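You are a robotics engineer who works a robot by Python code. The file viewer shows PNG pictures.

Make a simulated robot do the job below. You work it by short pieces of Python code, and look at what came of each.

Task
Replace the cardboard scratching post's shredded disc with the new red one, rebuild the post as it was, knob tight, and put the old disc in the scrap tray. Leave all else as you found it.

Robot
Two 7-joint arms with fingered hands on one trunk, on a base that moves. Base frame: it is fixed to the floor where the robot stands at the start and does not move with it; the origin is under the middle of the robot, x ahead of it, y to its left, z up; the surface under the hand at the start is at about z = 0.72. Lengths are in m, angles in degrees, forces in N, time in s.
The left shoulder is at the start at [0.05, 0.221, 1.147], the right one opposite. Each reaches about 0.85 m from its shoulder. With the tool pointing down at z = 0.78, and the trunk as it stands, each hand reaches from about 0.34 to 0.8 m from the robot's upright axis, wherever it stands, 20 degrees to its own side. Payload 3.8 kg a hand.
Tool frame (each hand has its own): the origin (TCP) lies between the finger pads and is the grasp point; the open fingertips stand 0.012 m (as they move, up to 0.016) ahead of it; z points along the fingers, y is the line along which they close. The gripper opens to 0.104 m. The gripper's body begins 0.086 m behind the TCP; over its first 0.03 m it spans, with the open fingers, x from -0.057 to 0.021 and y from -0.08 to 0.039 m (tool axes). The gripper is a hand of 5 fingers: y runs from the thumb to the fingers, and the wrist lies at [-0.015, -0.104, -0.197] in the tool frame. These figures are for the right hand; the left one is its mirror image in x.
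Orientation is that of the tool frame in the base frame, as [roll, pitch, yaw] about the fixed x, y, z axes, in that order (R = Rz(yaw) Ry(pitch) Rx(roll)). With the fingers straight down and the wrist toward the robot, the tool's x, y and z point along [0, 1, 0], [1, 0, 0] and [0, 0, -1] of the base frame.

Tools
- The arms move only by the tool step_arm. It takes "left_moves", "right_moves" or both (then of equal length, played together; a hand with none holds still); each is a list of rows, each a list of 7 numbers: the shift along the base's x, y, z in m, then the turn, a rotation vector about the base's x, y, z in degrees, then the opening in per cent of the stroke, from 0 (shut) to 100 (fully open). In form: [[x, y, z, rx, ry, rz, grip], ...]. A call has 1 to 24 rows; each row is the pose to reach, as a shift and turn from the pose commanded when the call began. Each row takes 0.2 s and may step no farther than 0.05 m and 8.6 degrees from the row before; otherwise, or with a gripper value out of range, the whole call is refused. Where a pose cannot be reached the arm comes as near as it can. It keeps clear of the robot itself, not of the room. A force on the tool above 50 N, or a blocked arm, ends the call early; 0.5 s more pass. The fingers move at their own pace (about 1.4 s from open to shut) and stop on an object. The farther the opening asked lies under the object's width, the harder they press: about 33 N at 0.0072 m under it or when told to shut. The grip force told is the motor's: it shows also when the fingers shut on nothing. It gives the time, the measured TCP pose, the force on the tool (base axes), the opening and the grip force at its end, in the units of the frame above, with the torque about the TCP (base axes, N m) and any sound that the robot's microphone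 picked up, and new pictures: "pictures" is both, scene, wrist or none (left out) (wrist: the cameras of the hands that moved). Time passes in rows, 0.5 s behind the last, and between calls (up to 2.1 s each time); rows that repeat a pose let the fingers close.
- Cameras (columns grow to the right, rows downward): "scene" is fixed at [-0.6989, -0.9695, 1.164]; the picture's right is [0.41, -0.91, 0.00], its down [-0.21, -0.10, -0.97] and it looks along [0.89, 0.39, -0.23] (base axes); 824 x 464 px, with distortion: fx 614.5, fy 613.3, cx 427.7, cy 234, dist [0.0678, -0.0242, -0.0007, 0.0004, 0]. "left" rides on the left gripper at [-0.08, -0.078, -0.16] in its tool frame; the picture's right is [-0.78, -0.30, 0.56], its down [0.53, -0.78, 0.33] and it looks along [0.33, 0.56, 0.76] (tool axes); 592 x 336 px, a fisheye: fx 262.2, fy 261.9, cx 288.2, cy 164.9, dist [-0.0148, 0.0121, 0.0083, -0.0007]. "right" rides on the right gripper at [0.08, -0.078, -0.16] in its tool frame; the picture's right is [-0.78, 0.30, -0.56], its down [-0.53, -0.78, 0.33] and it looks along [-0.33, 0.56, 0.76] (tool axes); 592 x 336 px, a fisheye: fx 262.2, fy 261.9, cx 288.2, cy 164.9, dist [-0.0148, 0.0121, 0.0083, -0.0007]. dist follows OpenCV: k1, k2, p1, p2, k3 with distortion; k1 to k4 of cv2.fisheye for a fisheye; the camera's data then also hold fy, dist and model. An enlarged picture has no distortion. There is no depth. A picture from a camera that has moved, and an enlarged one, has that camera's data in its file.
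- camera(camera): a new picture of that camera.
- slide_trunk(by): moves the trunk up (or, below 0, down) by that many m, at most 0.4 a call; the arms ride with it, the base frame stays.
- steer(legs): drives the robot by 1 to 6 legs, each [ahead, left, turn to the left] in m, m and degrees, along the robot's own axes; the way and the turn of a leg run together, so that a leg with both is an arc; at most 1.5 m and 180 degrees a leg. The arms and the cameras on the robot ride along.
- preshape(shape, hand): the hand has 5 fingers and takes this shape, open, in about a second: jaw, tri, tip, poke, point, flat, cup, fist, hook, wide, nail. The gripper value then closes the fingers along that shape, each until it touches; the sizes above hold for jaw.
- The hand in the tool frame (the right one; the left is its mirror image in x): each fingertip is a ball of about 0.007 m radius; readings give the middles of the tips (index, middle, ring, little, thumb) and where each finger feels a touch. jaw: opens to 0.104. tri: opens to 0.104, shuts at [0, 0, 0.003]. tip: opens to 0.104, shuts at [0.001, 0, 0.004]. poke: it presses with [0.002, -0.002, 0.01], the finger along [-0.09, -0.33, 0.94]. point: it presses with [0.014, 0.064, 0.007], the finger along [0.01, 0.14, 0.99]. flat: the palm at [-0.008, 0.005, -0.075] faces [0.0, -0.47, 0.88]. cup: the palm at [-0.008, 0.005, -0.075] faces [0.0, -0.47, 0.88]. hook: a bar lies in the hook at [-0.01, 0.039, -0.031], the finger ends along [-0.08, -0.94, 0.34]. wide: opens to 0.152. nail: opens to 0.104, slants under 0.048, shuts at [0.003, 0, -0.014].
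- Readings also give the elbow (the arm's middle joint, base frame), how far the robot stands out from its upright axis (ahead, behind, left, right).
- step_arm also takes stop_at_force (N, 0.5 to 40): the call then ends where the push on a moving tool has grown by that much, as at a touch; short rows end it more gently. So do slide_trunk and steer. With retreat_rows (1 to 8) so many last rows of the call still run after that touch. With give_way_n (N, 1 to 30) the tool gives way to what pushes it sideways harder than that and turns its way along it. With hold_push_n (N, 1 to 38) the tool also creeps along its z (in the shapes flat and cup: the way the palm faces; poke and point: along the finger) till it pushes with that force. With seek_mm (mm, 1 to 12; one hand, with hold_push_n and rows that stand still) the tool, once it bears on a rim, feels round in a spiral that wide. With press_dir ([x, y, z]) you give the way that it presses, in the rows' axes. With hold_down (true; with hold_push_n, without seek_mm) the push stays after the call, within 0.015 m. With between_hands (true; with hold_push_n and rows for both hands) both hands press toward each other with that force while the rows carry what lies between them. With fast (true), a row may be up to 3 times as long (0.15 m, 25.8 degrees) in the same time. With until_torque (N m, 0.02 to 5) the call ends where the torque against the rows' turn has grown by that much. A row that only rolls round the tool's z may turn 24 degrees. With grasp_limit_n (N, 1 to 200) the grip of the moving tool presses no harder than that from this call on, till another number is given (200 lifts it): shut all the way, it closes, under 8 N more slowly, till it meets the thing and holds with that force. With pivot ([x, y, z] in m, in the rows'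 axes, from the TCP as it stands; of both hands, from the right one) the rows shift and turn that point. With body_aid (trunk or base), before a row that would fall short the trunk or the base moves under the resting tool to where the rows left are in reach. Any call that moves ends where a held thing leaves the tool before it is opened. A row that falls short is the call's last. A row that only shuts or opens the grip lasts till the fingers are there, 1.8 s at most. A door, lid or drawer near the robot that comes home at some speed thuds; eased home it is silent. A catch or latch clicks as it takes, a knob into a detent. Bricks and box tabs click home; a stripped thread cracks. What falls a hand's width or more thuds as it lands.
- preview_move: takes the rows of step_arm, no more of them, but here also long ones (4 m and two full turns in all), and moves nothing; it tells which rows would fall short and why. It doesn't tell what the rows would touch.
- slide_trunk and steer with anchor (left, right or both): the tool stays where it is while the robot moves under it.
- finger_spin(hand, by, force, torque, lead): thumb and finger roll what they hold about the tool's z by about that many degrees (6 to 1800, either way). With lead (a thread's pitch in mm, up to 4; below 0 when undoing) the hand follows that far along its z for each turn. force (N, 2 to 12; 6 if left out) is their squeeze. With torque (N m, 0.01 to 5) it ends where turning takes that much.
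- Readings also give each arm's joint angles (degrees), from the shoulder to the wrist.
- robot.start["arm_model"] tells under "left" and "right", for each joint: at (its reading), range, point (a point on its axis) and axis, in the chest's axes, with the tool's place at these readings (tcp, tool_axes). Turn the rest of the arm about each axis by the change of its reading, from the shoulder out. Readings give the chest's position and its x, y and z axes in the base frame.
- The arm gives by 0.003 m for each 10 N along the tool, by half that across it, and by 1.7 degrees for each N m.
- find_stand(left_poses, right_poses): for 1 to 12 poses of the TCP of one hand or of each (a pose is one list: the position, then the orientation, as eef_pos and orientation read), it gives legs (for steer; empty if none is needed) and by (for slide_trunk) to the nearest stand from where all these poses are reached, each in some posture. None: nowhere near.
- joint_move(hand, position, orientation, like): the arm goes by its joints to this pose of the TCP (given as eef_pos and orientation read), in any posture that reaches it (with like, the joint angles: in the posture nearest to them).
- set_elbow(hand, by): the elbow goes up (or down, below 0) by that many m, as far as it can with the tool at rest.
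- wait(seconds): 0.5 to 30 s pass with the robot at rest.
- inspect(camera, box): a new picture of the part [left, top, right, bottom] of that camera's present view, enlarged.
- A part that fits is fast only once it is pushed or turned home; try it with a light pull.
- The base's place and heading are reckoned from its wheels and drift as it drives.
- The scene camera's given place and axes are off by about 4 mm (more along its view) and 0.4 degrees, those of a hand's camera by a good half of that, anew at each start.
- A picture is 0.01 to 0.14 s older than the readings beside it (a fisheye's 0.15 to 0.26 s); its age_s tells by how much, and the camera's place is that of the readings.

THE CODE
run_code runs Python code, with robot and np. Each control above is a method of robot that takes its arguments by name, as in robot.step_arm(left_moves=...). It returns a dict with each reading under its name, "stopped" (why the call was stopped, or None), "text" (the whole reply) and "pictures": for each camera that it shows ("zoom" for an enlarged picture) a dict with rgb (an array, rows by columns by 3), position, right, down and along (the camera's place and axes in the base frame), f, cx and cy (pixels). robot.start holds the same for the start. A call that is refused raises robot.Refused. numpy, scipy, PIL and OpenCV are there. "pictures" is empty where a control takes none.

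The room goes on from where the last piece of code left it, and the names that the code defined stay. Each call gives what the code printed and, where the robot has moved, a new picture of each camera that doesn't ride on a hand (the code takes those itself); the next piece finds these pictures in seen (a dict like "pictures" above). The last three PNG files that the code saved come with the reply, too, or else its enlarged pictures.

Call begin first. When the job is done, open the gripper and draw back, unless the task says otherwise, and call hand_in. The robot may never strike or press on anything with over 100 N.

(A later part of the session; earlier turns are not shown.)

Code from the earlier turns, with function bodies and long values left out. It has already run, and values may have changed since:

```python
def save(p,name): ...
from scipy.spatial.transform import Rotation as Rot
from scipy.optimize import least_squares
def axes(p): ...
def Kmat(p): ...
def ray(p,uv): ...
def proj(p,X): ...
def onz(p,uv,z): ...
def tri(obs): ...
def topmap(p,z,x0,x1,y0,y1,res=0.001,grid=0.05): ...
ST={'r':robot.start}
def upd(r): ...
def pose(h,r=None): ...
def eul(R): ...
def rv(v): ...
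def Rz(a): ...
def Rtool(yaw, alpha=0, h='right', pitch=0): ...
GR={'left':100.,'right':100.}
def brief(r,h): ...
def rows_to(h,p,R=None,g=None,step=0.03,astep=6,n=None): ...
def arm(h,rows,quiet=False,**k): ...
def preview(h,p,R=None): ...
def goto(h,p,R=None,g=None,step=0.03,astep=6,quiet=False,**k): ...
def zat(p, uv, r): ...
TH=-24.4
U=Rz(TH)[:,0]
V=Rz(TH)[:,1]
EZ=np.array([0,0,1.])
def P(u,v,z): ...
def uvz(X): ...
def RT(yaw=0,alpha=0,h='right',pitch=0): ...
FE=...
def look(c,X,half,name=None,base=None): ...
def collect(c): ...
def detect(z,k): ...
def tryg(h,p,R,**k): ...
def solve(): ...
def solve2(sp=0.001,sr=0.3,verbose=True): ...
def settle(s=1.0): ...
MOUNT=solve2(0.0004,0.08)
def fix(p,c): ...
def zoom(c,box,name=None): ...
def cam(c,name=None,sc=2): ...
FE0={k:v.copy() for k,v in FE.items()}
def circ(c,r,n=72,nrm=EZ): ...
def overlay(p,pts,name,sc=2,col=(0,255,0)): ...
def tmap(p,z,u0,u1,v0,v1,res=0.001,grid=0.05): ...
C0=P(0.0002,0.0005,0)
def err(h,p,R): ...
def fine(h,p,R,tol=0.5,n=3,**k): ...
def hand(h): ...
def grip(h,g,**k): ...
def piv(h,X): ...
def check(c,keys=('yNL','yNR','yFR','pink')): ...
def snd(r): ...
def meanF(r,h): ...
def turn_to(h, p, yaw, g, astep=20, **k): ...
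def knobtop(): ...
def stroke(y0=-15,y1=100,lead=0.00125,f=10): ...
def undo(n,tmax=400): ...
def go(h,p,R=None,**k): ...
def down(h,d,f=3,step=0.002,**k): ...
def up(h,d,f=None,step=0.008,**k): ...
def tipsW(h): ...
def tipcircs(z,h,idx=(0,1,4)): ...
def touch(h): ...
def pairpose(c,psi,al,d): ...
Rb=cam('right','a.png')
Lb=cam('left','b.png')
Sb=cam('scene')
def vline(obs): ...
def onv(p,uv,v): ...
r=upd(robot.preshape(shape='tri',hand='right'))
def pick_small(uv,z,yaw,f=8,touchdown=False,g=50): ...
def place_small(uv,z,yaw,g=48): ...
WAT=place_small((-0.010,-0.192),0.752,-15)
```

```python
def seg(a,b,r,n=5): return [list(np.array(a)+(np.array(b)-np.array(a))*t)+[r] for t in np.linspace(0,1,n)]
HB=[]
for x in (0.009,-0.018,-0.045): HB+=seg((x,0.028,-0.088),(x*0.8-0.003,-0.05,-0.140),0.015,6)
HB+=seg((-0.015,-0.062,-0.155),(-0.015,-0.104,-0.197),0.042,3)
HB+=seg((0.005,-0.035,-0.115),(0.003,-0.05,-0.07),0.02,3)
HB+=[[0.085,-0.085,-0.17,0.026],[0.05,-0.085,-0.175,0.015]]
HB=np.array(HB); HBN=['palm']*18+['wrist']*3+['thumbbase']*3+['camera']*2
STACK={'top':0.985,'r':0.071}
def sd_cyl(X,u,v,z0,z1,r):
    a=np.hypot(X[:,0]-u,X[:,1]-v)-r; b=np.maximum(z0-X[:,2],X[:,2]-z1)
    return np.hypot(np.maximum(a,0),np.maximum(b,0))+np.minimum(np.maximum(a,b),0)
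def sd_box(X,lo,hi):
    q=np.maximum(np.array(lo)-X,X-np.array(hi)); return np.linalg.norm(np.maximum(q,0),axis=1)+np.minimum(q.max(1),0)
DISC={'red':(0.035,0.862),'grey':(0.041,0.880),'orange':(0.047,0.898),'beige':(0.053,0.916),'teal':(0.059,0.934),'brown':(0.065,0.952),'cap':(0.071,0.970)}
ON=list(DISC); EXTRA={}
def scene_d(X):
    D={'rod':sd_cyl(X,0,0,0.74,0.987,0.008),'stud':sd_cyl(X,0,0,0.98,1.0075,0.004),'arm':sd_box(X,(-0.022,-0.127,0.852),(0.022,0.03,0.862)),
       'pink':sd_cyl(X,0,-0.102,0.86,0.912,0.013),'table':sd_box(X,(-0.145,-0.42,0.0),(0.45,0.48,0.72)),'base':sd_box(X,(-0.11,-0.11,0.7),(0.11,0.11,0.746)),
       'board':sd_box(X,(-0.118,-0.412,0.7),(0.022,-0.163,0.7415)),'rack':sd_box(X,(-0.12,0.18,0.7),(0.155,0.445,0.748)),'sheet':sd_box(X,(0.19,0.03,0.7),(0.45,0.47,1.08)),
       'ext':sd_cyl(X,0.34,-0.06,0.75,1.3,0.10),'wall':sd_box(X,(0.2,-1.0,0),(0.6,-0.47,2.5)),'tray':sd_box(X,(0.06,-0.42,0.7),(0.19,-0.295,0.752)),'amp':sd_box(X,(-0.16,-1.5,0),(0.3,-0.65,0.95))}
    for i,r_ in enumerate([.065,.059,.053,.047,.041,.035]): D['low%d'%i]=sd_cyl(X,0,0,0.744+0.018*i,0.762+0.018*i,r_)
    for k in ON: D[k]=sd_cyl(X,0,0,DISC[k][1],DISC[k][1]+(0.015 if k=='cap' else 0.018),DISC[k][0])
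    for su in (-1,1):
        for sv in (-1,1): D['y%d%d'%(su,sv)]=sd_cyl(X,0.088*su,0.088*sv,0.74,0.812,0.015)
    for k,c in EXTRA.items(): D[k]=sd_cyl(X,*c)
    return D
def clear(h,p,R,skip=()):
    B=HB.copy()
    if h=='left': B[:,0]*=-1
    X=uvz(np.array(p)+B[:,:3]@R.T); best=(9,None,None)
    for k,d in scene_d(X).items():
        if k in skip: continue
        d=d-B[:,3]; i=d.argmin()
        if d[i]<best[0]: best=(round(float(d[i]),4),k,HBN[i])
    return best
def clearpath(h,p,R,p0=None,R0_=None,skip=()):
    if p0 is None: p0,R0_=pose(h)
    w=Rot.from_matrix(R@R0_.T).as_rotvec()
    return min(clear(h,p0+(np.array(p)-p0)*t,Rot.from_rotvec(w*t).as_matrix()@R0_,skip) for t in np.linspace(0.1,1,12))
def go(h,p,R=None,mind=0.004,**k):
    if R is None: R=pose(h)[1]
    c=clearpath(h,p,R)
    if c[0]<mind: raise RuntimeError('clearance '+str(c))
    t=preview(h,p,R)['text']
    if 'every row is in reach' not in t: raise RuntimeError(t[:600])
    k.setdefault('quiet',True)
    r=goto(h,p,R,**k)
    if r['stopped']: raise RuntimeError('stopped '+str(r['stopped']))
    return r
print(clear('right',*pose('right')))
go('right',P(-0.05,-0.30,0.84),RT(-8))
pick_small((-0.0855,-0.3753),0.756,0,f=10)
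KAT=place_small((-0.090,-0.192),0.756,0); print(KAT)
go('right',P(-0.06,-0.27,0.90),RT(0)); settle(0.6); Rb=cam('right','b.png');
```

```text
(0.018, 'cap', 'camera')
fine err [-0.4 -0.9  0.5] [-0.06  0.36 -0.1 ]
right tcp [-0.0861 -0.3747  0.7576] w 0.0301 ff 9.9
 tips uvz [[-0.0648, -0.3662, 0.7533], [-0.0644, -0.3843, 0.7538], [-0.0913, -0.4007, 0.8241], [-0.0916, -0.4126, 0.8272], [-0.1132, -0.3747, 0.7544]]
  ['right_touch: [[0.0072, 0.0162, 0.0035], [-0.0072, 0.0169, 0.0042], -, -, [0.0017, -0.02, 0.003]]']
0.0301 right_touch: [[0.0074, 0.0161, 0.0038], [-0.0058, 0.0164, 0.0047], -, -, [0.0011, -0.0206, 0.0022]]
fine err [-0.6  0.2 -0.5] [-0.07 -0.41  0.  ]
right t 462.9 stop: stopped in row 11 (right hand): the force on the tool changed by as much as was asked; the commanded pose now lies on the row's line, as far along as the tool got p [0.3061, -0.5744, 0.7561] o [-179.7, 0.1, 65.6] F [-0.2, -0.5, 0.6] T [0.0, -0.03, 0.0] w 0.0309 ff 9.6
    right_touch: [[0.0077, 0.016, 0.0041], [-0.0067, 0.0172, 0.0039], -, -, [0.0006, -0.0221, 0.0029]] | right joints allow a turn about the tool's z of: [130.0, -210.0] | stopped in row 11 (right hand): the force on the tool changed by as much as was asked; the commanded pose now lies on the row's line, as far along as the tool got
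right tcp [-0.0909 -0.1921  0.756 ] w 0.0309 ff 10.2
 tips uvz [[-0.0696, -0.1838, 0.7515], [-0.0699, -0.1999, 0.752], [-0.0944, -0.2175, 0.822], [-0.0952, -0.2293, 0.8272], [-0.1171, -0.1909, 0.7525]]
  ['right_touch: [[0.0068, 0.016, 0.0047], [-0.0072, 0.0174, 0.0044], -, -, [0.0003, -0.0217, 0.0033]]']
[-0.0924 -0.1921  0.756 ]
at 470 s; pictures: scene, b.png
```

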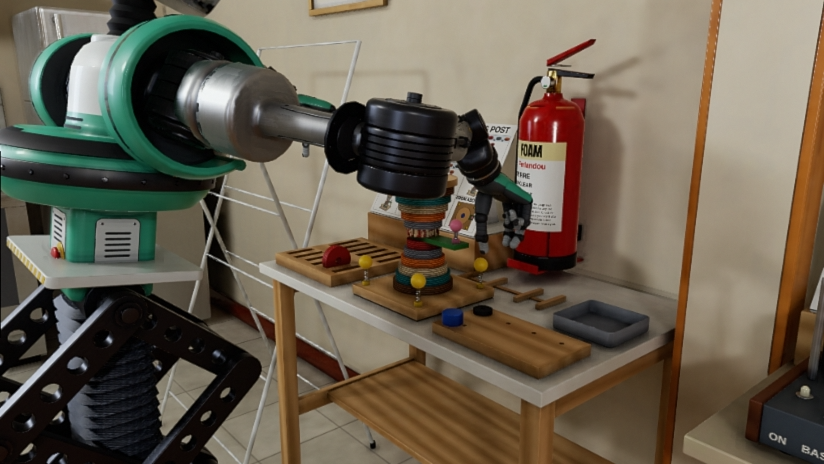

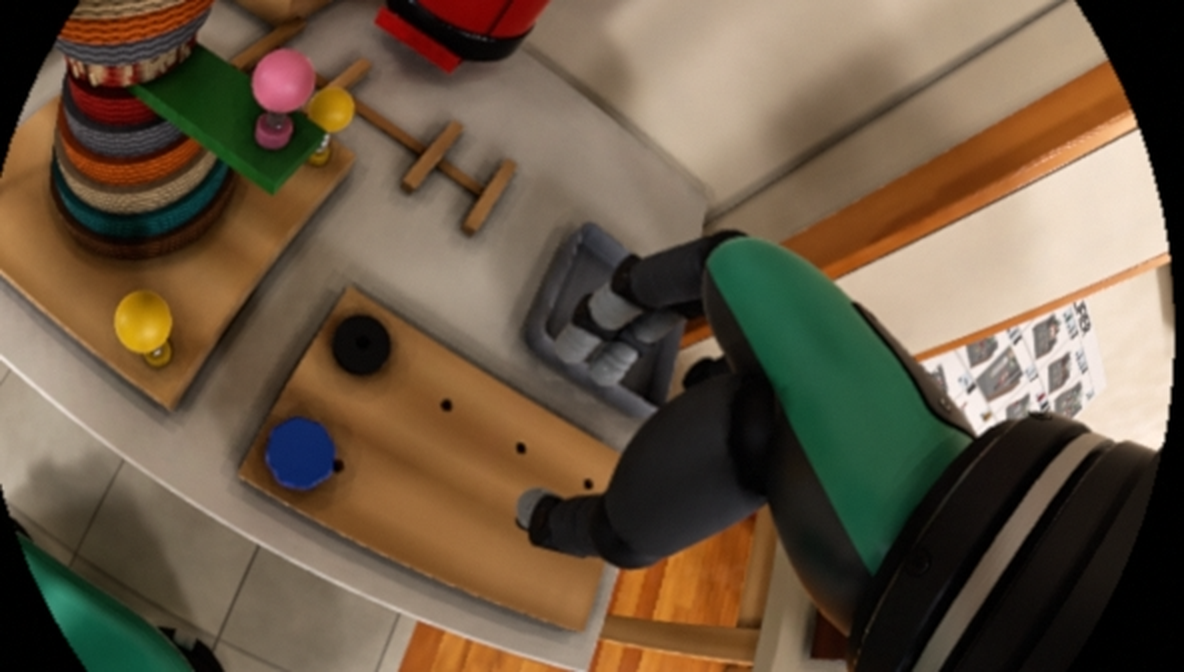

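```python
AM=robot.start['arm_model']
def fk(h,q):
    m=AM[h]; R=np.eye(3); t=np.zeros(3); pts=[]
    for i in range(7):
        p=np.array(m['point'][i]); a=np.array(m['axis'][i]); pts.append(R@p+t)
        Ri=Rot.from_rotvec(a/np.linalg.norm(a)*np.radians(q[i]-m['at'][i])).as_matrix()
        t=R@(p-Ri@p)+t; R=R@Ri
    return R@np.array(m['tcp'])+t,R@np.array(m['tool_axes']).T,np.array(pts)
def chest(du=0,dv=0,dpsi=0,dz=0):
    r=ST['r']; c=np.array(r['chest position']); A=np.array(r['chest axes']).T; b=np.r_[r['robot x, y, heading'][:2],0]
    return b+du*U+dv*V+Rz(dpsi)@(c-b)+dz*EZ,Rz(dpsi)@A
def ik(h,p,R,ch,q0=None):
    c,A=ch; pc=A.T@(np.array(p)-c); Rc=A.T@R; rg=np.array(AM[h]['range']); q0=np.array(q0 if q0 is not None else [75,50,-55,95,80,-65,20.])
    def res(q):
        t,Rq,_=fk(h,q); mg=np.minimum(q-rg[:,0],rg[:,1]-q)
        return np.r_[(t-pc)*1000,Rot.from_matrix(Rq@Rc.T).as_rotvec()*200,np.maximum(0,30-mg)*0.02,(q-q0)*0.002]
    s=least_squares(res,np.clip(q0,rg[:,0]+1,rg[:,1]-1),bounds=(rg[:,0],rg[:,1]),max_nfev=60)
    mg=np.minimum(s.x-rg[:,0],rg[:,1]-s.x); e=np.linalg.norm(s.fun[:6])
    return s.x,(mg.min() if e<1 else -e),int(mg.argmin())+1,uvz(c+fk(h,s.x)[2]@A.T)
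for h in ('left','right'):
    c,A=chest(); t,Rq,pts=fk(h,ST['r'][h+'_joint angles']); print(c+A@t-pose(h)[0],c+A@pts[3],ST['r'][h+'_elbow'])
PILE=(-0.048,-0.325)
keys=[]
for nm,c,psi in [('post',P(0,0,0.98),0),('pile',P(*PILE,0.75),-20)]:
    pp=pairpose(c,psi,30,0.067); keys+=[('L'+nm,'left',*pp['left']),('R'+nm,'right',*pp['right'])]
keys+=[('Lred','left',P(-0.057,0.25,0.775),RT(-90,0,'left')),('Rlow','right',P(0,0,0.872),RT(20,27)),('Rknob90','right',P(0,0,1.01),RT(80)),('Rknob-15','right',P(0,0,1.01),RT(-15)),('Rtray','right',P(0.125,-0.355,0.75),RT(-10,27,'right',10))]
for cand in [(0,0,0,0),(0,0,-20,0),(0.04,-0.05,-15,0),(0.04,-0.10,-10,0),(0.05,-0.15,0,0),(0.04,-0.05,-15,-0.05),(0.06,-0.08,-15,0)]:
    print(cand,[(k[0],)+(lambda s:(int(s[1]),s[2]))(ik(k[1],k[2],k[3],chest(*cand))) for k in keys])
```

```text
[ 0.0004 -0.0004  0.0011] [0.2631 0.2295 1.1313] [0.2618, 0.2274, 1.1284]
[0.0001 0.0009 0.0013] [-0.1207 -0.6904  1.1047] [-0.1237, -0.6907, 1.1032]
(0, 0, 0, 0) [('Lpost', 41, 4), ('Rpost', 40, 4), ('Lpile', -3, 2), ('Rpile', 52, 4), ('Lred', 42, 6), ('Rlow', 56, 4), ('Rknob90', 40, 6), ('Rknob-15', 29, 6), ('Rtray', 33, 4)]
(0, 0, -20, 0) [('Lpost', 23, 4), ('Rpost', 40, 2), ('Lpile', 37, 2), ('Rpile', 68, 2), ('Lred', 38, 5), ('Rlow', 26, 2), ('Rknob90', 0, 2), ('Rknob-15', 13, 2), ('Rtray', -42, 4)]
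(0.04, -0.05, -15, 0) [('Lpost', 18, 4), ('Rpost', 47, 4), ('Lpile', 42, 2), ('Rpile', 49, 4), ('Lred', 36, 5), ('Rlow', 33, 2), ('Rknob90', 21, 2), ('Rknob-15', 16, 2), ('Rtray', 34, 4)]
(0.04, -0.1, -10, 0) [('Lpost', 23, 4), ('Rpost', 45, 4), ('Lpile', 44, 2), ('Rpile', 40, 4), ('Lred', 42, 5), ('Rlow', 33, 2), ('Rknob90', 22, 2), ('Rknob-15', 14, 2), ('Rtray', 50, 2)]
(0.05, -0.15, 0, 0) [('Lpost', 31, 4), ('Rpost', 37, 4), ('Lpile', 39, 2), ('Rpile', 27, 4), ('Lred', 34, 6), ('Rlow', 40, 2), ('Rknob90', 31, 2), ('Rknob-15', 18, 2), ('Rtray', 64, 2)]
(0.04, -0.05, -15, -0.05) [('Lpost', 19, 4), ('Rpost', 48, 4), ('Lpile', 44, 2), ('Rpile', 43, 4), ('Lred', 36, 5), ('Rlow', 34, 2), ('Rknob90', 20, 2), ('Rknob-15', 16, 2), ('Rtray', 47, 4)]
(0.06, -0.08, -15, 0) [('Lpost', 14, 4), ('Rpost', 44, 4), ('Lpile', 47, 2), ('Rpile', 42, 4), ('Lred', 31, 5), ('Rlow', 31, 2), ('Rknob90', 20, 2), ('Rknob-15', 13, 2), ('Rtray', 47, 2)]
at 470 s; pictures: none, as the robot has not moved
```

```python
for cand in [(0.025,-0.09,-6,0)]:
    print(cand,[(k[0],)+(lambda s:(int(s[1]),s[2]))(ik(k[1],k[2],k[3],chest(*cand))) for k in keys])
go('left',P(-0.08,0.31,1.08),RT(-20,15,'left',5))
go('right',P(-0.07,-0.20,1.06),RT(20,10))
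r=upd(robot.steer(legs=[[0.025,-0.09,0],[0,0,-6]])); print(r['stopped'],r['robot x, y, heading']); settle(1.5)
WT={'R':np.eye(3),'t':np.zeros(3)}
def fix(p,c):
    p=dict(p); A=axes(p); m=MOUNT[c]
    pos=np.array(p['position'])+m[:3]@A; A2=Rot.from_rotvec(m[3:]).as_matrix().T@A
    if c=='scene': pos=WT['R']@pos+WT['t']; A2=A2@WT['R'].T
    p['position']=pos; p['right'],p['down'],p['along']=A2; return p
RO=[]
def reobs(c,ks=('yNL','yNR','yFR','yFL','h1','h2','h3')):
    b=cam(c); got=[]
    for k in ks:
        z=look(c,FE[k],24,None,b); d=None if z is None else detect(z,k)
        if d is not None: RO.append((k,z['position'],ray(z,d[0]))); got.append(k)
    print(c,got)
def reloc():
    global C0,TH,U,V
    def res(x):
        return np.concatenate([np.cross(Rz(x[2])@(FE0[k]-C0)+C0+[x[0],x[1],x[3]]-o,d)*1000 for k,o,d in RO])
    s=least_squares(res,np.zeros(4),loss='soft_l1'); x=s.x; print('shift',x,'res',np.round(np.linalg.norm(s.fun.reshape(-1,3),axis=1),1))
    return x
reobs('left'); reobs('right'); x=reloc(); cam('left','a.png'); cam('right','b.png');
```

```text
(0.025, -0.09, -6, 0) [('Lpost', 29, 4), ('Rpost', 44, 4), ('Lpile', 35, 2), ('Rpile', 41, 4), ('Lred', 42, 6), ('Rlow', 39, 2), ('Rknob90', 27, 2), ('Rknob-15', 20, 2), ('Rtray', 52, 4)]
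None [-0.0763, -0.2755, -29.9]
left ['yNL', 'yNR', 'yFL']
right ['yNL', 'yNR', 'yFR', 'h1', 'h2', 'h3']
shift [ 0.0012  0.0016 -0.0263 -0.0003] res [0.6 1.1 0.5 1.2 0.6 0.5 0.5 0.5 0.8]
at 483 s; pictures: scene, a.png, b.png
```

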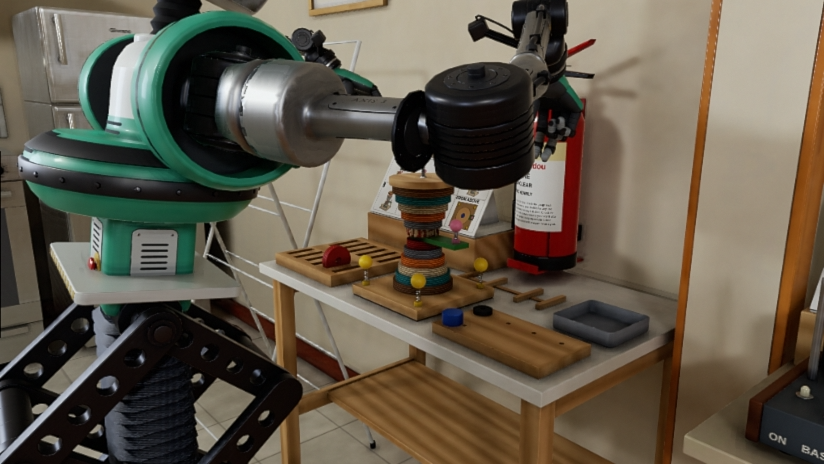

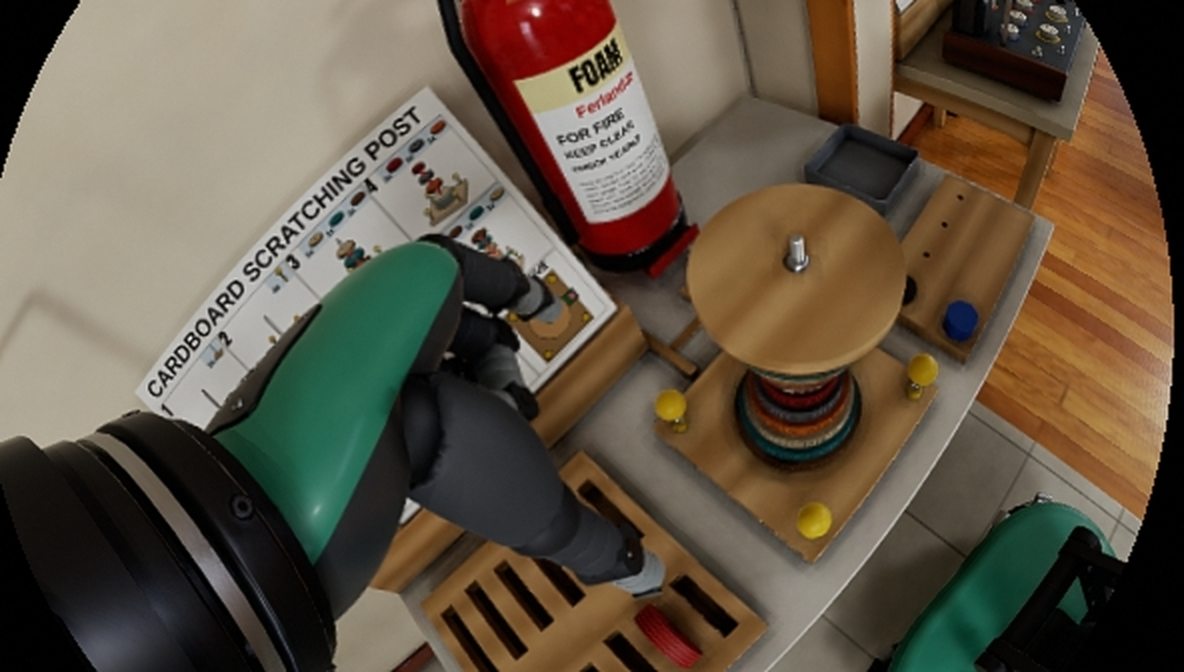

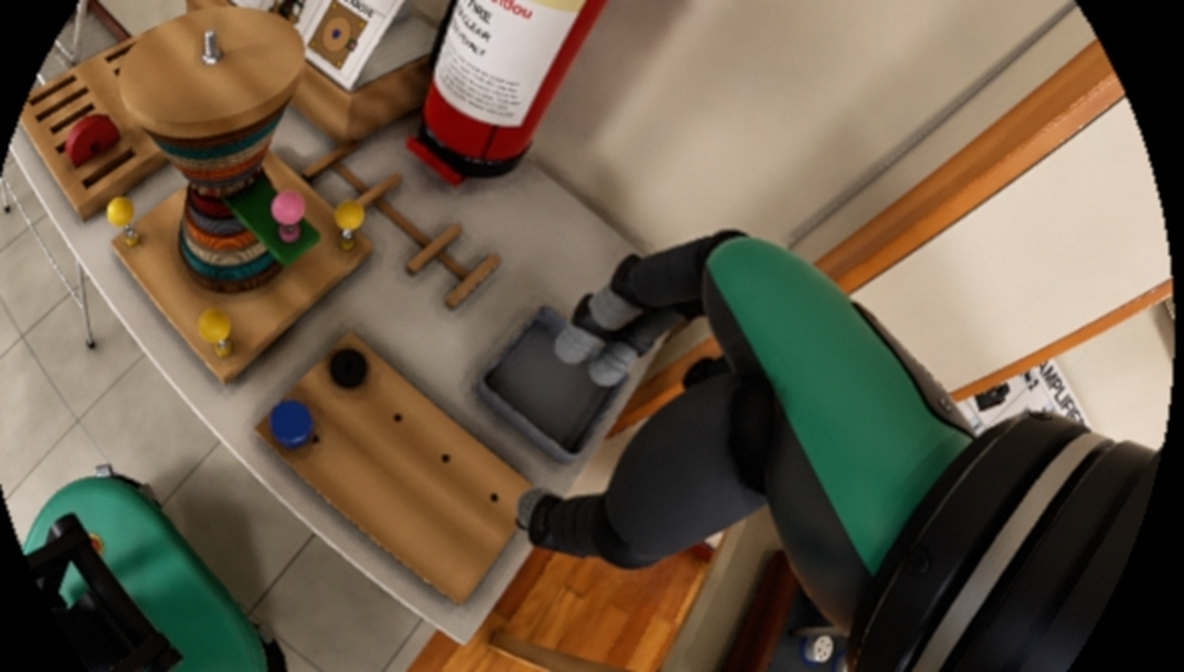

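```python
def applyshift(x):
    global C0,TH,U,V
    Rr=Rz(x[2]); t=C0+[x[0],x[1],0]-Rr@C0
    for k in FE0: FE0[k]=Rr@FE0[k]+t; FE[k]=FE0[k].copy()
    WT['R']=Rr@WT['R']; WT['t']=Rr@WT['t']+t
    C0=Rr@C0+t; TH+=x[2]; U=Rz(TH)[:,0]; V=Rz(TH)[:,1]
applyshift(x); RO.clear(); ax=C0[:2]
r=upd(robot.preshape(shape='tip',hand='right')); GR['right']=100
pp=pairpose(P(0,0,1.04),0,32,0.10)
go('left',*pp['left'],g=64); go('right',*pp['right'],g=64); settle(0.6)
hand('left'); hand('right')
pp=pairpose(P(0,0,0.983),0,32,0.080)
for h in ('left','right'):
    go(h,pp[h][0]+[0,0,0.02],pp[h][1]); go(h,*pp[h],step=0.01)
settle(1); hand('left'); hand('right')
for h in ('left','right'): print(err(h,*pp[h]),ST['r'][h+'_joint angles'],uvz(ST['r'][h+'_elbow']))
Lb=cam('left','a.png'); Rb=cam('right','b.png'); zoom('scene',[360,120,490,210],'c.png');
```

```text
left tcp [-0.      0.0974  1.039 ] w 0.066 ff 0.0
 tips uvz [[0.0405, 0.0952, 1.0365], [-0.0041, 0.1301, 1.0743], [-0.0074, 0.148, 1.0735], [-0.0075, 0.162, 1.0722], [-0.0412, 0.0959, 1.0368]]
  []
right tcp [-0.0005 -0.0998  1.0413] w 0.067 ff 0.1
 tips uvz [[0.0394, -0.0978, 1.0381], [-0.0035, -0.132, 1.077], [-0.0074, -0.1496, 1.0747], [-0.0095, -0.1626, 1.0756], [-0.0418, -0.0987, 1.0389]]
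  []
left tcp [0.0004 0.0771 0.9835] w 0.066 ff 0.1
 tips uvz [[0.041, 0.0748, 0.9809], [-0.0035, 0.1098, 1.0188], [-0.0068, 0.1277, 1.018], [-0.0069, 0.1416, 1.0167], [-0.0407, 0.0756, 0.9814]]
  []
right tcp [-0.0001 -0.0814  0.982 ] w 0.067 ff 0.1
 tips uvz [[0.0398, -0.0794, 0.9791], [-0.0034, -0.1138, 1.0175], [-0.0072, -0.1314, 1.0151], [-0.0094, -0.1444, 1.0159], [-0.0414, -0.0803, 0.9793]]
  []
(array([ 0.7906,  2.8262, -0.5   ]), array([0.0351, 0.0772, 0.0207])) [70.4, 73.4, -58.8, 114.1, 76.2, -50.2, 57.3] [-0.3617  0.3987  1.1074]
(array([0.7271, 1.2471, 1.    ]), array([-0.0431,  0.3911, -0.1137])) [79.7, 32.6, -68.5, 101.6, 56.5, -60.0, 72.9] [-0.2938 -0.4598  1.0705]
at 495 s; pictures: scene, a.png, b.png, c.png
```

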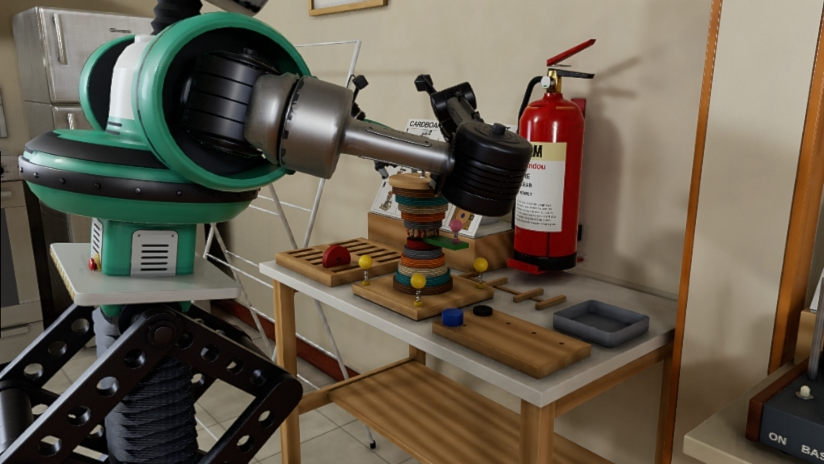

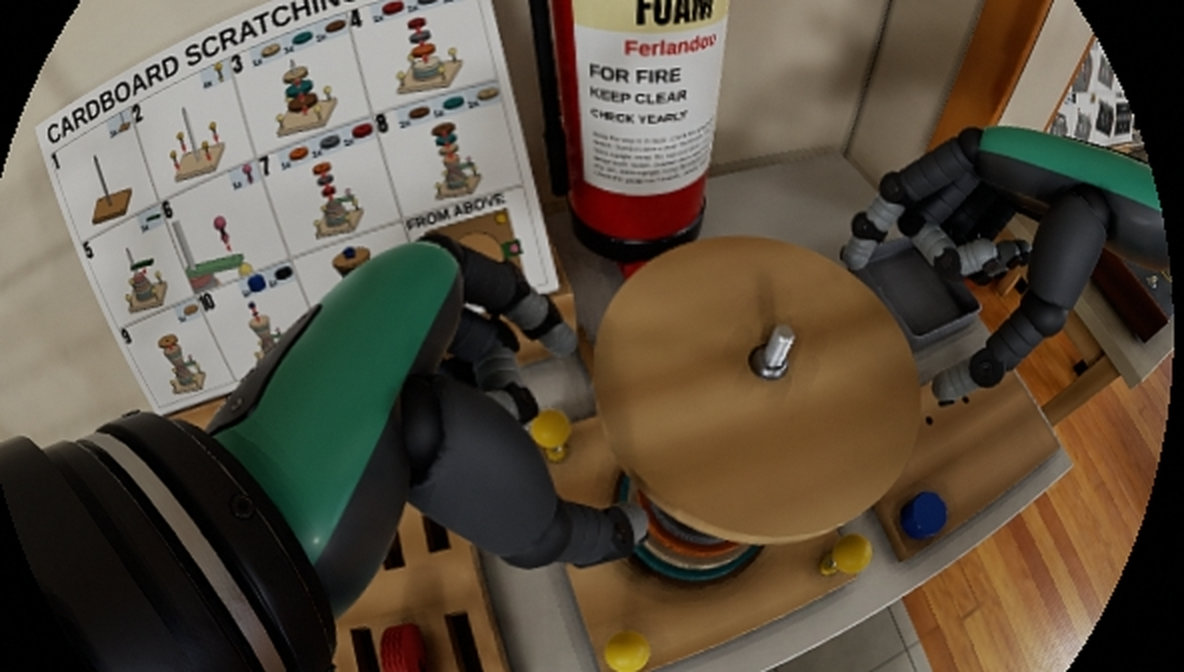

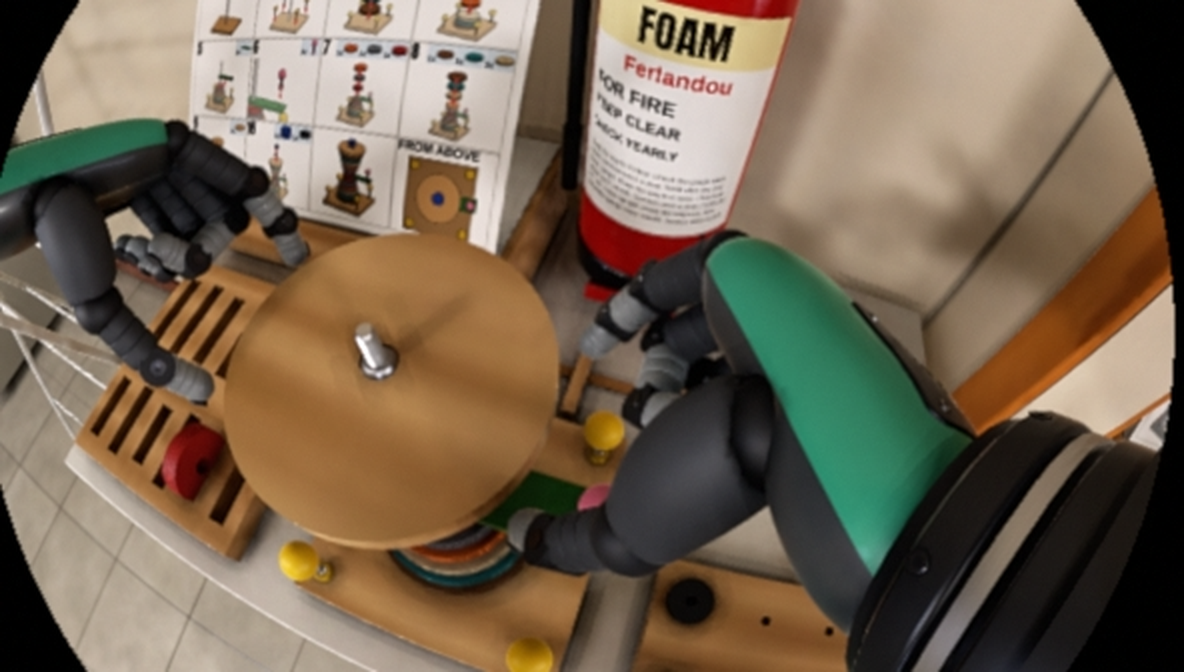

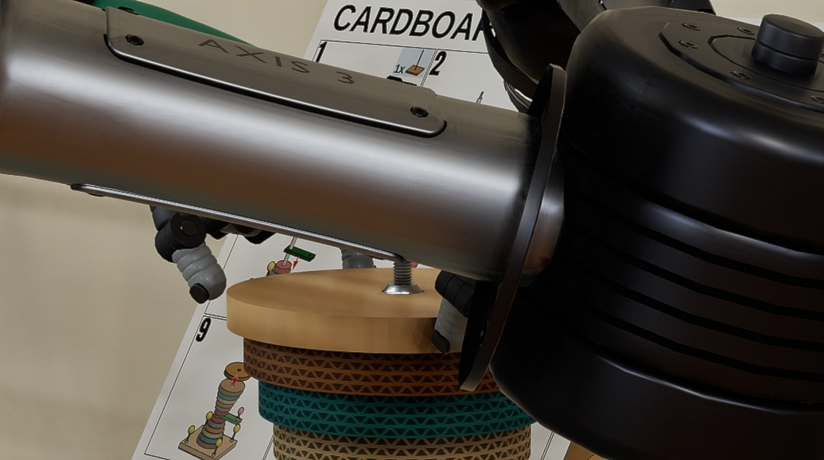

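```python
def pair_preview(c0,way):
    rows={'left':[],'right':[]}
    for c,dpsi in way:
        for h in rows:
            p,R=pose(h); pn=np.array(c)+Rz(dpsi)@(p-c0); rows[h].append([float(x) for x in list(pn-p)+[0,0,dpsi,GR[h]]])
    print(robot.preview_move(left_moves=rows['left'],right_moves=rows['right'])['text'][:900])
    for h in rows:
        p,R=pose(h); prev=(p,R); out=[]
        for c,dpsi in way:
            nx=(np.array(c)+Rz(dpsi)@(p-c0),Rz(dpsi)@R); out.append(clearpath(h,*nx,*prev)); prev=nx
        print(h,out)
        q,mg,j,pts=ik(h,*prev,chest(),ST['r'][h+'_joint angles']); print('  q',np.round(q),'elbow',pts[3],'wrist',pts[5])
        X=np.array(seg(pts[3],pts[5],0,12))[:,:3]; print('  forearm axis clearance',min((round(float(d.min()),3),k) for k,d in scene_d(X).items()))
c0=P(0,0,0.9775)
ON.remove('cap')
pair_preview(c0,[(P(0,0,1.035),0),(P(-0.03,-0.15,1.035),-5),(P(*PILE,1.03),-12),(P(*PILE,0.9),-12),(P(*PILE,0.749),-12)])
```

```text
every row is in reach
left fingertips at the last pose, as now bent (base frame): [[0.369, -0.674, 0.752], [0.354, -0.62, 0.791], [0.362, -0.603, 0.79], [0.369, -0.592, 0.789], [0.304, -0.625, 0.753]]
right fingertips at the last pose, as now bent (base frame): [[0.276, -0.8, 0.751], [0.22, -0.802, 0.789], [0.207, -0.814, 0.788], [0.197, -0.823, 0.788], [0.211, -0.752, 0.752]]
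left [(0.0785, 'brown', 'thumbbase'), (0.0701, 'stud', 'palm'), (0.0696, 'stud', 'palm'), (0.0587, 'pink', 'palm'), (0.0088, 'arm', 'palm')]
  q [ 56.  17. -73.  81.  30. -42.  74.] elbow [-0.2653  0.1739  0.9567] wrist [-0.1095 -0.1132  0.9142]
  forearm axis clearance (0.091, 'brown')
right [(0.0797, 'brown', 'thumbbase'), (0.131, 'brown', 'thumbbase'), (0.1918, 'amp', 'palm'), (0.1403, 'amp', 'wrist'), (0.0544, 'board', 'thumbbase')]
  q [ 34.  69. -52.  97.  75. -22.  36.] elbow [-0.4871 -0.5721  1.039 ] wrist [-0.1925 -0.4982  0.9119]
  forearm axis clearance (0.155, 'amp')
at 495 s; pictures: scene
```

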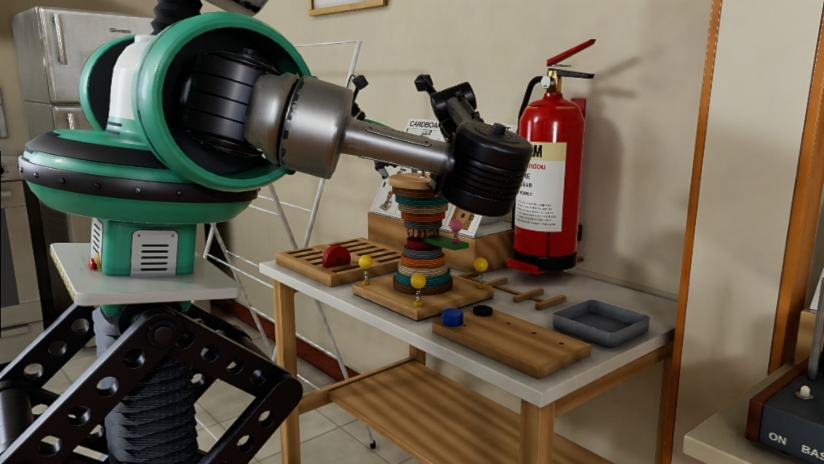

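```python
PILE=(-0.05,-0.335)
EXTRA['knob']=(KAT[0],KAT[1],0.74,0.765,0.02); EXTRA['washer']=(WAT[0],WAT[1],0.74,0.751,0.019)
pair_preview(P(0,-0.0,0.9775),[(P(0,0,1.035),0),(P(-0.03,-0.15,1.035),0),(P(PILE[0],PILE[1]-0.01,1.03),0),(P(PILE[0],PILE[1]-0.01,0.9),0),(P(PILE[0],PILE[1]-0.01,0.749),0)])
```

```text
every row is in reach
left fingertips at the last pose, as now bent (base frame): [[0.35, -0.676, 0.752], [0.323, -0.626, 0.791], [0.328, -0.608, 0.79], [0.333, -0.595, 0.789], [0.276, -0.642, 0.753]]
right fingertips at the last pose, as now bent (base frame): [[0.284, -0.818, 0.751], [0.231, -0.832, 0.789], [0.22, -0.846, 0.788], [0.212, -0.857, 0.788], [0.21, -0.785, 0.752]]
left [(0.0785, 'brown', 'thumbbase'), (0.0697, 'stud', 'palm'), (0.0689, 'stud', 'palm'), (0.0689, 'pink', 'palm'), (0.0354, 'knob', 'thumbbase')]
  q [ 53.  13. -74.  85.  12. -53.  95.] elbow [-0.2755  0.1543  0.9426] wrist [-0.1542 -0.1506  0.9142]
  forearm axis clearance (0.126, 'y-1-1')
right [(0.0797, 'brown', 'thumbbase'), (0.131, 'brown', 'thumbbase'), (0.1786, 'amp', 'palm'), (0.1077, 'amp', 'wrist'), (0.0637, 'amp', 'wrist')]
  q [ 29.  58. -33.  83.  96. -40.  -4.] elbow [-0.474  -0.5478  0.9947] wrist [-0.1553 -0.5445  0.9119]
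  forearm axis clearance (0.105, 'amp')
at 495 s; pictures: scene
```

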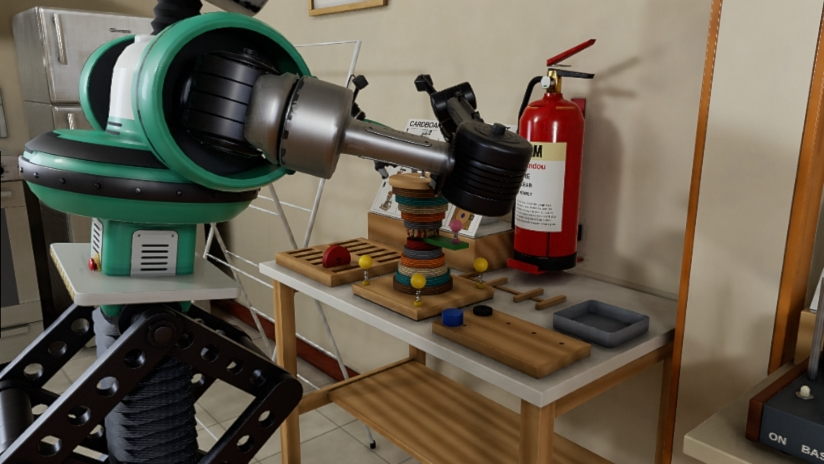

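```python
def both(lr,rr,quiet=False,**k):
    lr=[[float(x) for x in r] for r in lr]; rr=[[float(x) for x in r] for r in rr]
    r=upd(robot.step_arm(left_moves=lr,right_moves=rr,**k)); GR['left']=lr[-1][6]; GR['right']=rr[-1][6]
    if not quiet or r['stopped']: brief(r,'left'); print('right',r['right_eef_pos'],r['right_orientation'],r['right_wrist_force'])
    return r
def pairstate():
    r=ST['r']
    for h in ('left','right'):
        T=uvz(tipsW(h)); F=meanF(r,h); print(h,'tcp',uvz(pose(h)[0]),'idx',T[0],'thumb',T[4],'F uvz',np.round([F@U,F@V,F[2]],1),'w',r[h+'_grip_width'],touch(h))
pp=pairpose(P(0,0,0.982),0,32,0.072)
both(rows_to('left',*pp['left'],n=4),rows_to('right',*pp['right'],n=4),quiet=True,stop_at_force=3); settle(0.6); pairstate()
z0=[[0,0,0,0,0,0,64]]*8
r=both(z0,z0,hold_push_n=8,between_hands=True); settle(0.6); pairstate()
Lb=cam('left'); look('left',P(0,0,0.98),100,'a.png',Lb); Rb=cam('right'); look('right',P(0,0,0.98),100,'b.png',Rb);
```

```text
left tcp [-0.0001  0.0744  0.9812] idx [0.0404 0.0722 0.9784] thumb [-0.0413  0.0729  0.9793] F uvz [ 0.1  0.4 -0.1] w 0.066 None
right tcp [ 0.0005 -0.0726  0.9835] idx [ 0.0404 -0.0709  0.9804] thumb [-0.0408 -0.0711  0.9811] F uvz [ 0.2  0.1 -0.5] w 0.067 None
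left t 499.4 stop: None p [0.5031, -0.3712, 0.9823] o [-179.8, 31.1, 66.5] F [10.8, 13.7, 0.2] T [0.12, -0.08, 0.17] w 0.0356 ff 9.7
    left_mean force: [2.63, 4.23, 0.01] | left_touch: [[-0.0026, 0.0217, 0.0104], -, -, -, [0.002, -0.0147, 0.0087]] | right_mean force: [-2.81, -5.84, 0.77] | right_touch: [[0.0009, 0.0375, 0.0066], -, -, -, [-0.0027, -0.0376, 0.0052]] | left joints allow a turn about the tool's z of: [190.0, -140.0] | right joints allow a turn about the tool's z of: [120.0, -130.0]
right [0.4445, -0.4955, 0.983] [-179.8, -31.5, 64.9] [-6.3, -13.2, 1.7]
left tcp [0.0015 0.0661 0.9833] idx [0.0371 0.0659 0.9791] thumb [-0.033   0.0678  0.9792] F uvz [ 1.3 12.6 -0.1] w 0.0541 left_touch: [[-0.0021, 0.0343, 0.0061], -, -, -, [-0.0002, -0.0326, 0.0058]]
right tcp [ 0.0007 -0.0654  0.9832] idx [ 0.0408 -0.0652  0.9782] thumb [-0.0416 -0.0671  0.9787] F uvz [ -1.2 -11.7   1.1] w 0.069 right_touch: [[0.0006, 0.0376, 0.0064], -, -, -, [0.0002, -0.0385, 0.0047]]
at 500 s; pictures: scene, a.png, b.png
```

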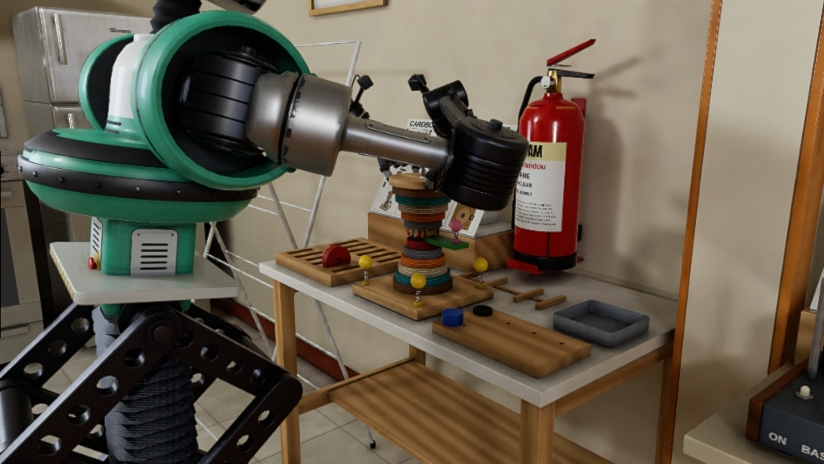

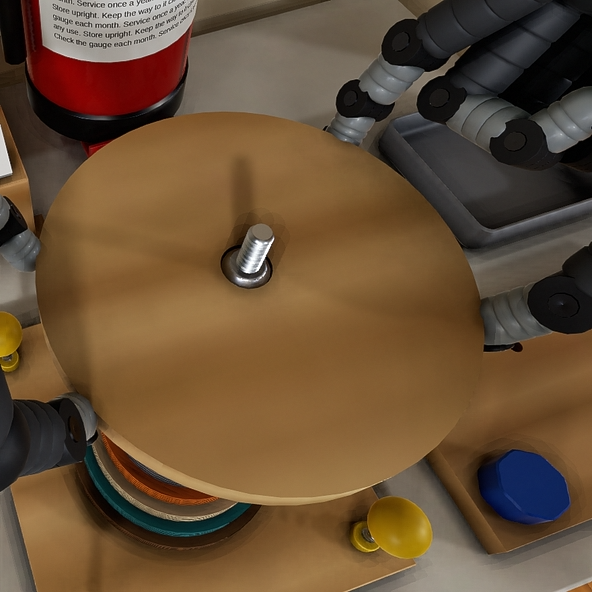

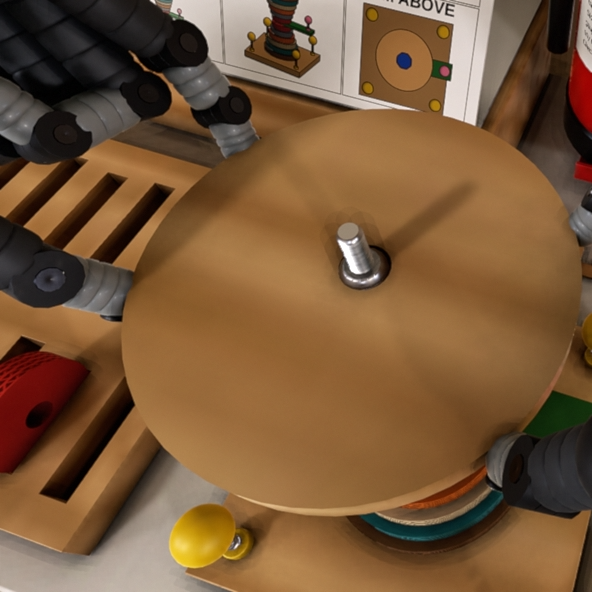

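```python
for i in range(3):
    settle(0.7); pairstate(); print(ST['r']['left_finger_force'],ST['r']['right_finger_force'])
print(r['text'])
```

```text
left tcp [0.0015 0.0676 0.9824] idx [0.0342 0.0668 0.9783] thumb [-0.0303  0.0703  0.9778] F uvz [0.2 8.7 0. ] w 0.0524 left_touch: [[-0.0012, 0.0319, 0.0063], -, -, -, [0.0016, -0.0301, 0.0052]]
right tcp [ 0.0013 -0.0654  0.9832] idx [ 0.0396 -0.065   0.9787] thumb [-0.0382 -0.0684  0.978 ] F uvz [ -0.7 -10.6   0.5] w 0.0634 right_touch: [[0.0008, 0.0355, 0.0059], -, -, -, [-0.0015, -0.037, 0.0053]]
0.5 3.5
left tcp [0.0012 0.0669 0.9821] idx [0.0361 0.0661 0.9775] thumb [-0.0343  0.0688  0.9776] F uvz [0.5 7.7 0.1] w 0.0582 left_touch: [[-0.0013, 0.0325, 0.0059], -, -, -, [-0.0003, -0.0318, 0.0057]]
right tcp [ 0.0018 -0.065   0.9819] idx [ 0.0423 -0.0644  0.9773] thumb [-0.0395 -0.068   0.9775] F uvz [-0.1 -9.7  0.9] w 0.0663 right_touch: [[0.0023, 0.0381, 0.0061], -, -, -, [-0.0015, -0.0388, 0.0046]]
1.0 8.4
left tcp [0.0003 0.0652 0.982 ] idx [0.0381 0.0657 0.9779] thumb [-0.0392  0.0677  0.9778] F uvz [0.  8.2 0.2] w 0.0654 left_touch: [[-0.0022, 0.0361, 0.0057], -, -, -, [-0.0002, -0.0356, 0.0061]]
right tcp [ 0.0017 -0.0652  0.9819] idx [ 0.041  -0.0652  0.9768] thumb [-0.0385 -0.0688  0.9761] F uvz [ 0.  -9.7  0.8] w 0.0658 right_touch: [[0.0022, 0.0369, 0.0064], -, -, -, [-0.0005, -0.0377, 0.0052]]
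1.2 4.9
t: 499.4
left_eef_pos: [0.5031, -0.3712, 0.9823]
left_orientation: [-179.8, 31.1, 66.5]
left_wrist_force: [10.8, 13.7, 0.2]
left_mean force: [2.63, 4.23, 0.01]
left_torque: [0.12, -0.08, 0.17]
left_grip_width: 0.0356
left_finger_force: 9.7
left_shape: tip
left_fingertips: [[0.0001, 0.0218, 0.0026], [0.0089, -0.0036, -0.052], [0.025, -0.0073, -0.0583], [0.0359, -0.0087, -0.0651], [0.0045, -0.0135, 0.0001]]
left_touch: [[-0.0026, 0.0217, 0.0104], -, -, -, [0.002, -0.0147, 0.0087]]
left_joint angles: [70.6, 71.4, -59.0, 113.9, 73.4, -51.9, 59.7]
left_elbow: [0.3108, 0.0743, 1.1009]
right_eef_pos: [0.4445, -0.4955, 0.983]
right_orientation: [-179.8, -31.5, 64.9]
right_wrist_force: [-6.3, -13.2, 1.7]
right_mean force: [-2.81, -5.84, 0.77]
right_torque: [-0.04, 0.09, 0.11]
right_grip_width: 0.0655
right_finger_force: 3.1
right_shape: tip
right_fingertips: [[-0.0021, 0.0401, 0.0045], [-0.0088, -0.0032, -0.0527], [-0.0256, -0.0064, -0.0612], [-0.0366, -0.0076, -0.0671], [-0.0069, -0.0412, 0.003]]
right_touch: [[0.0009, 0.0375, 0.0066], -, -, -, [-0.0027, -0.0376, 0.0052]]
right_joint angles: [80.8, 29.6, -69.8, 100.0, 55.0, -61.4, 75.1]
right_elbow: [0.0253, -0.7213, 1.0745]
left joints allow a turn about the tool's z of: [190.0, -140.0]
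right joints allow a turn about the tool's z of: [120.0, -130.0]
trunk travel left (down, up): [-0.223, 0.234]
robot x, y, heading: [-0.0761, -0.2753, -29.9]
stands out: [0.617, 0.343, 0.564, 0.412]
chest position: [-0.062, -0.2781, 1.1496]
chest axes: [[0.8573, -0.4942, -0.1438], [0.4993, 0.8664, -0.0009], [0.1251, -0.071, 0.9896]]
at 502 s; pictures: scene
```

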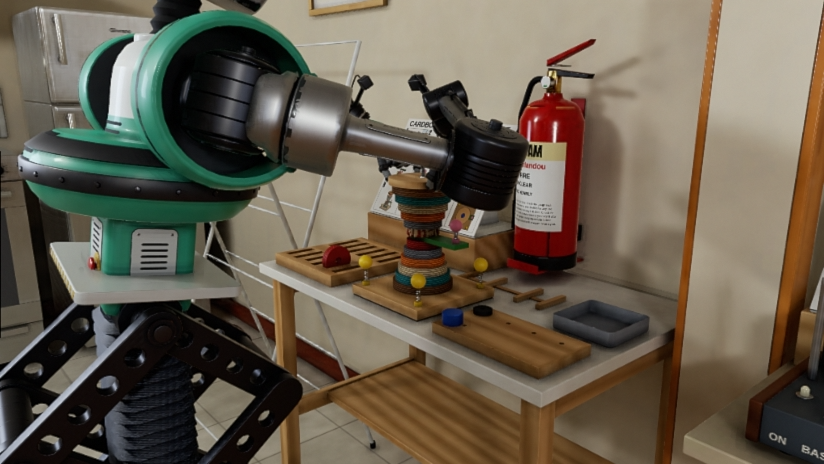

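```python
def pair_goto(pp,g,n=None,**k):
    n=n or max(len(rows_to(h,*pp[h],step=0.008)) for h in pp)
    return both(rows_to('left',*pp['left'],g=g,n=n),rows_to('right',*pp['right'],g=g,n=n),quiet=True,**k)
pair_goto(pairpose(P(0,0,0.983),0,32,0.082),70); 
pair_goto(pairpose(P(0,0,0.983),0,32,0.082),100,n=1); settle(0.6)
pp=pairpose(P(0,0,0.9815),0,32,0.060)
pair_goto(pp,100,stop_at_force=4); settle(0.6); pairstate()
pp=pairpose(P(0,0,0.9815),0,32,0.0555)
pair_goto(pp,100,stop_at_force=4); settle(0.6); pairstate()
Lb=cam('left','a.png'); Rb=cam('right','b.png')
```

```text
left tcp [0.0003 0.0599 0.9801] idx [0.0586 0.0596 0.9782] thumb [-0.0596  0.0594  0.9793] F uvz [-0.   0.2  0.2] w 0.0906 None
right tcp [ 0.0003 -0.0595  0.9815] idx [ 0.0586 -0.0573  0.98  ] thumb [-0.059  -0.0582  0.9796] F uvz [0.  0.1 0.2] w 0.0925 None
left tcp [-0.0001  0.055   0.9814] idx [0.0582 0.0546 0.9802] thumb [-0.06    0.0546  0.9799] F uvz [ 0.  -0.1  0.2] w 0.0906 None
right tcp [-0.0005 -0.0561  0.9806] idx [ 0.0578 -0.054   0.9791] thumb [-0.0598 -0.0548  0.9787] F uvz [ 0.1 -0.4  0.1] w 0.0925 None
at 509 s; pictures: scene, a.png, b.png
```

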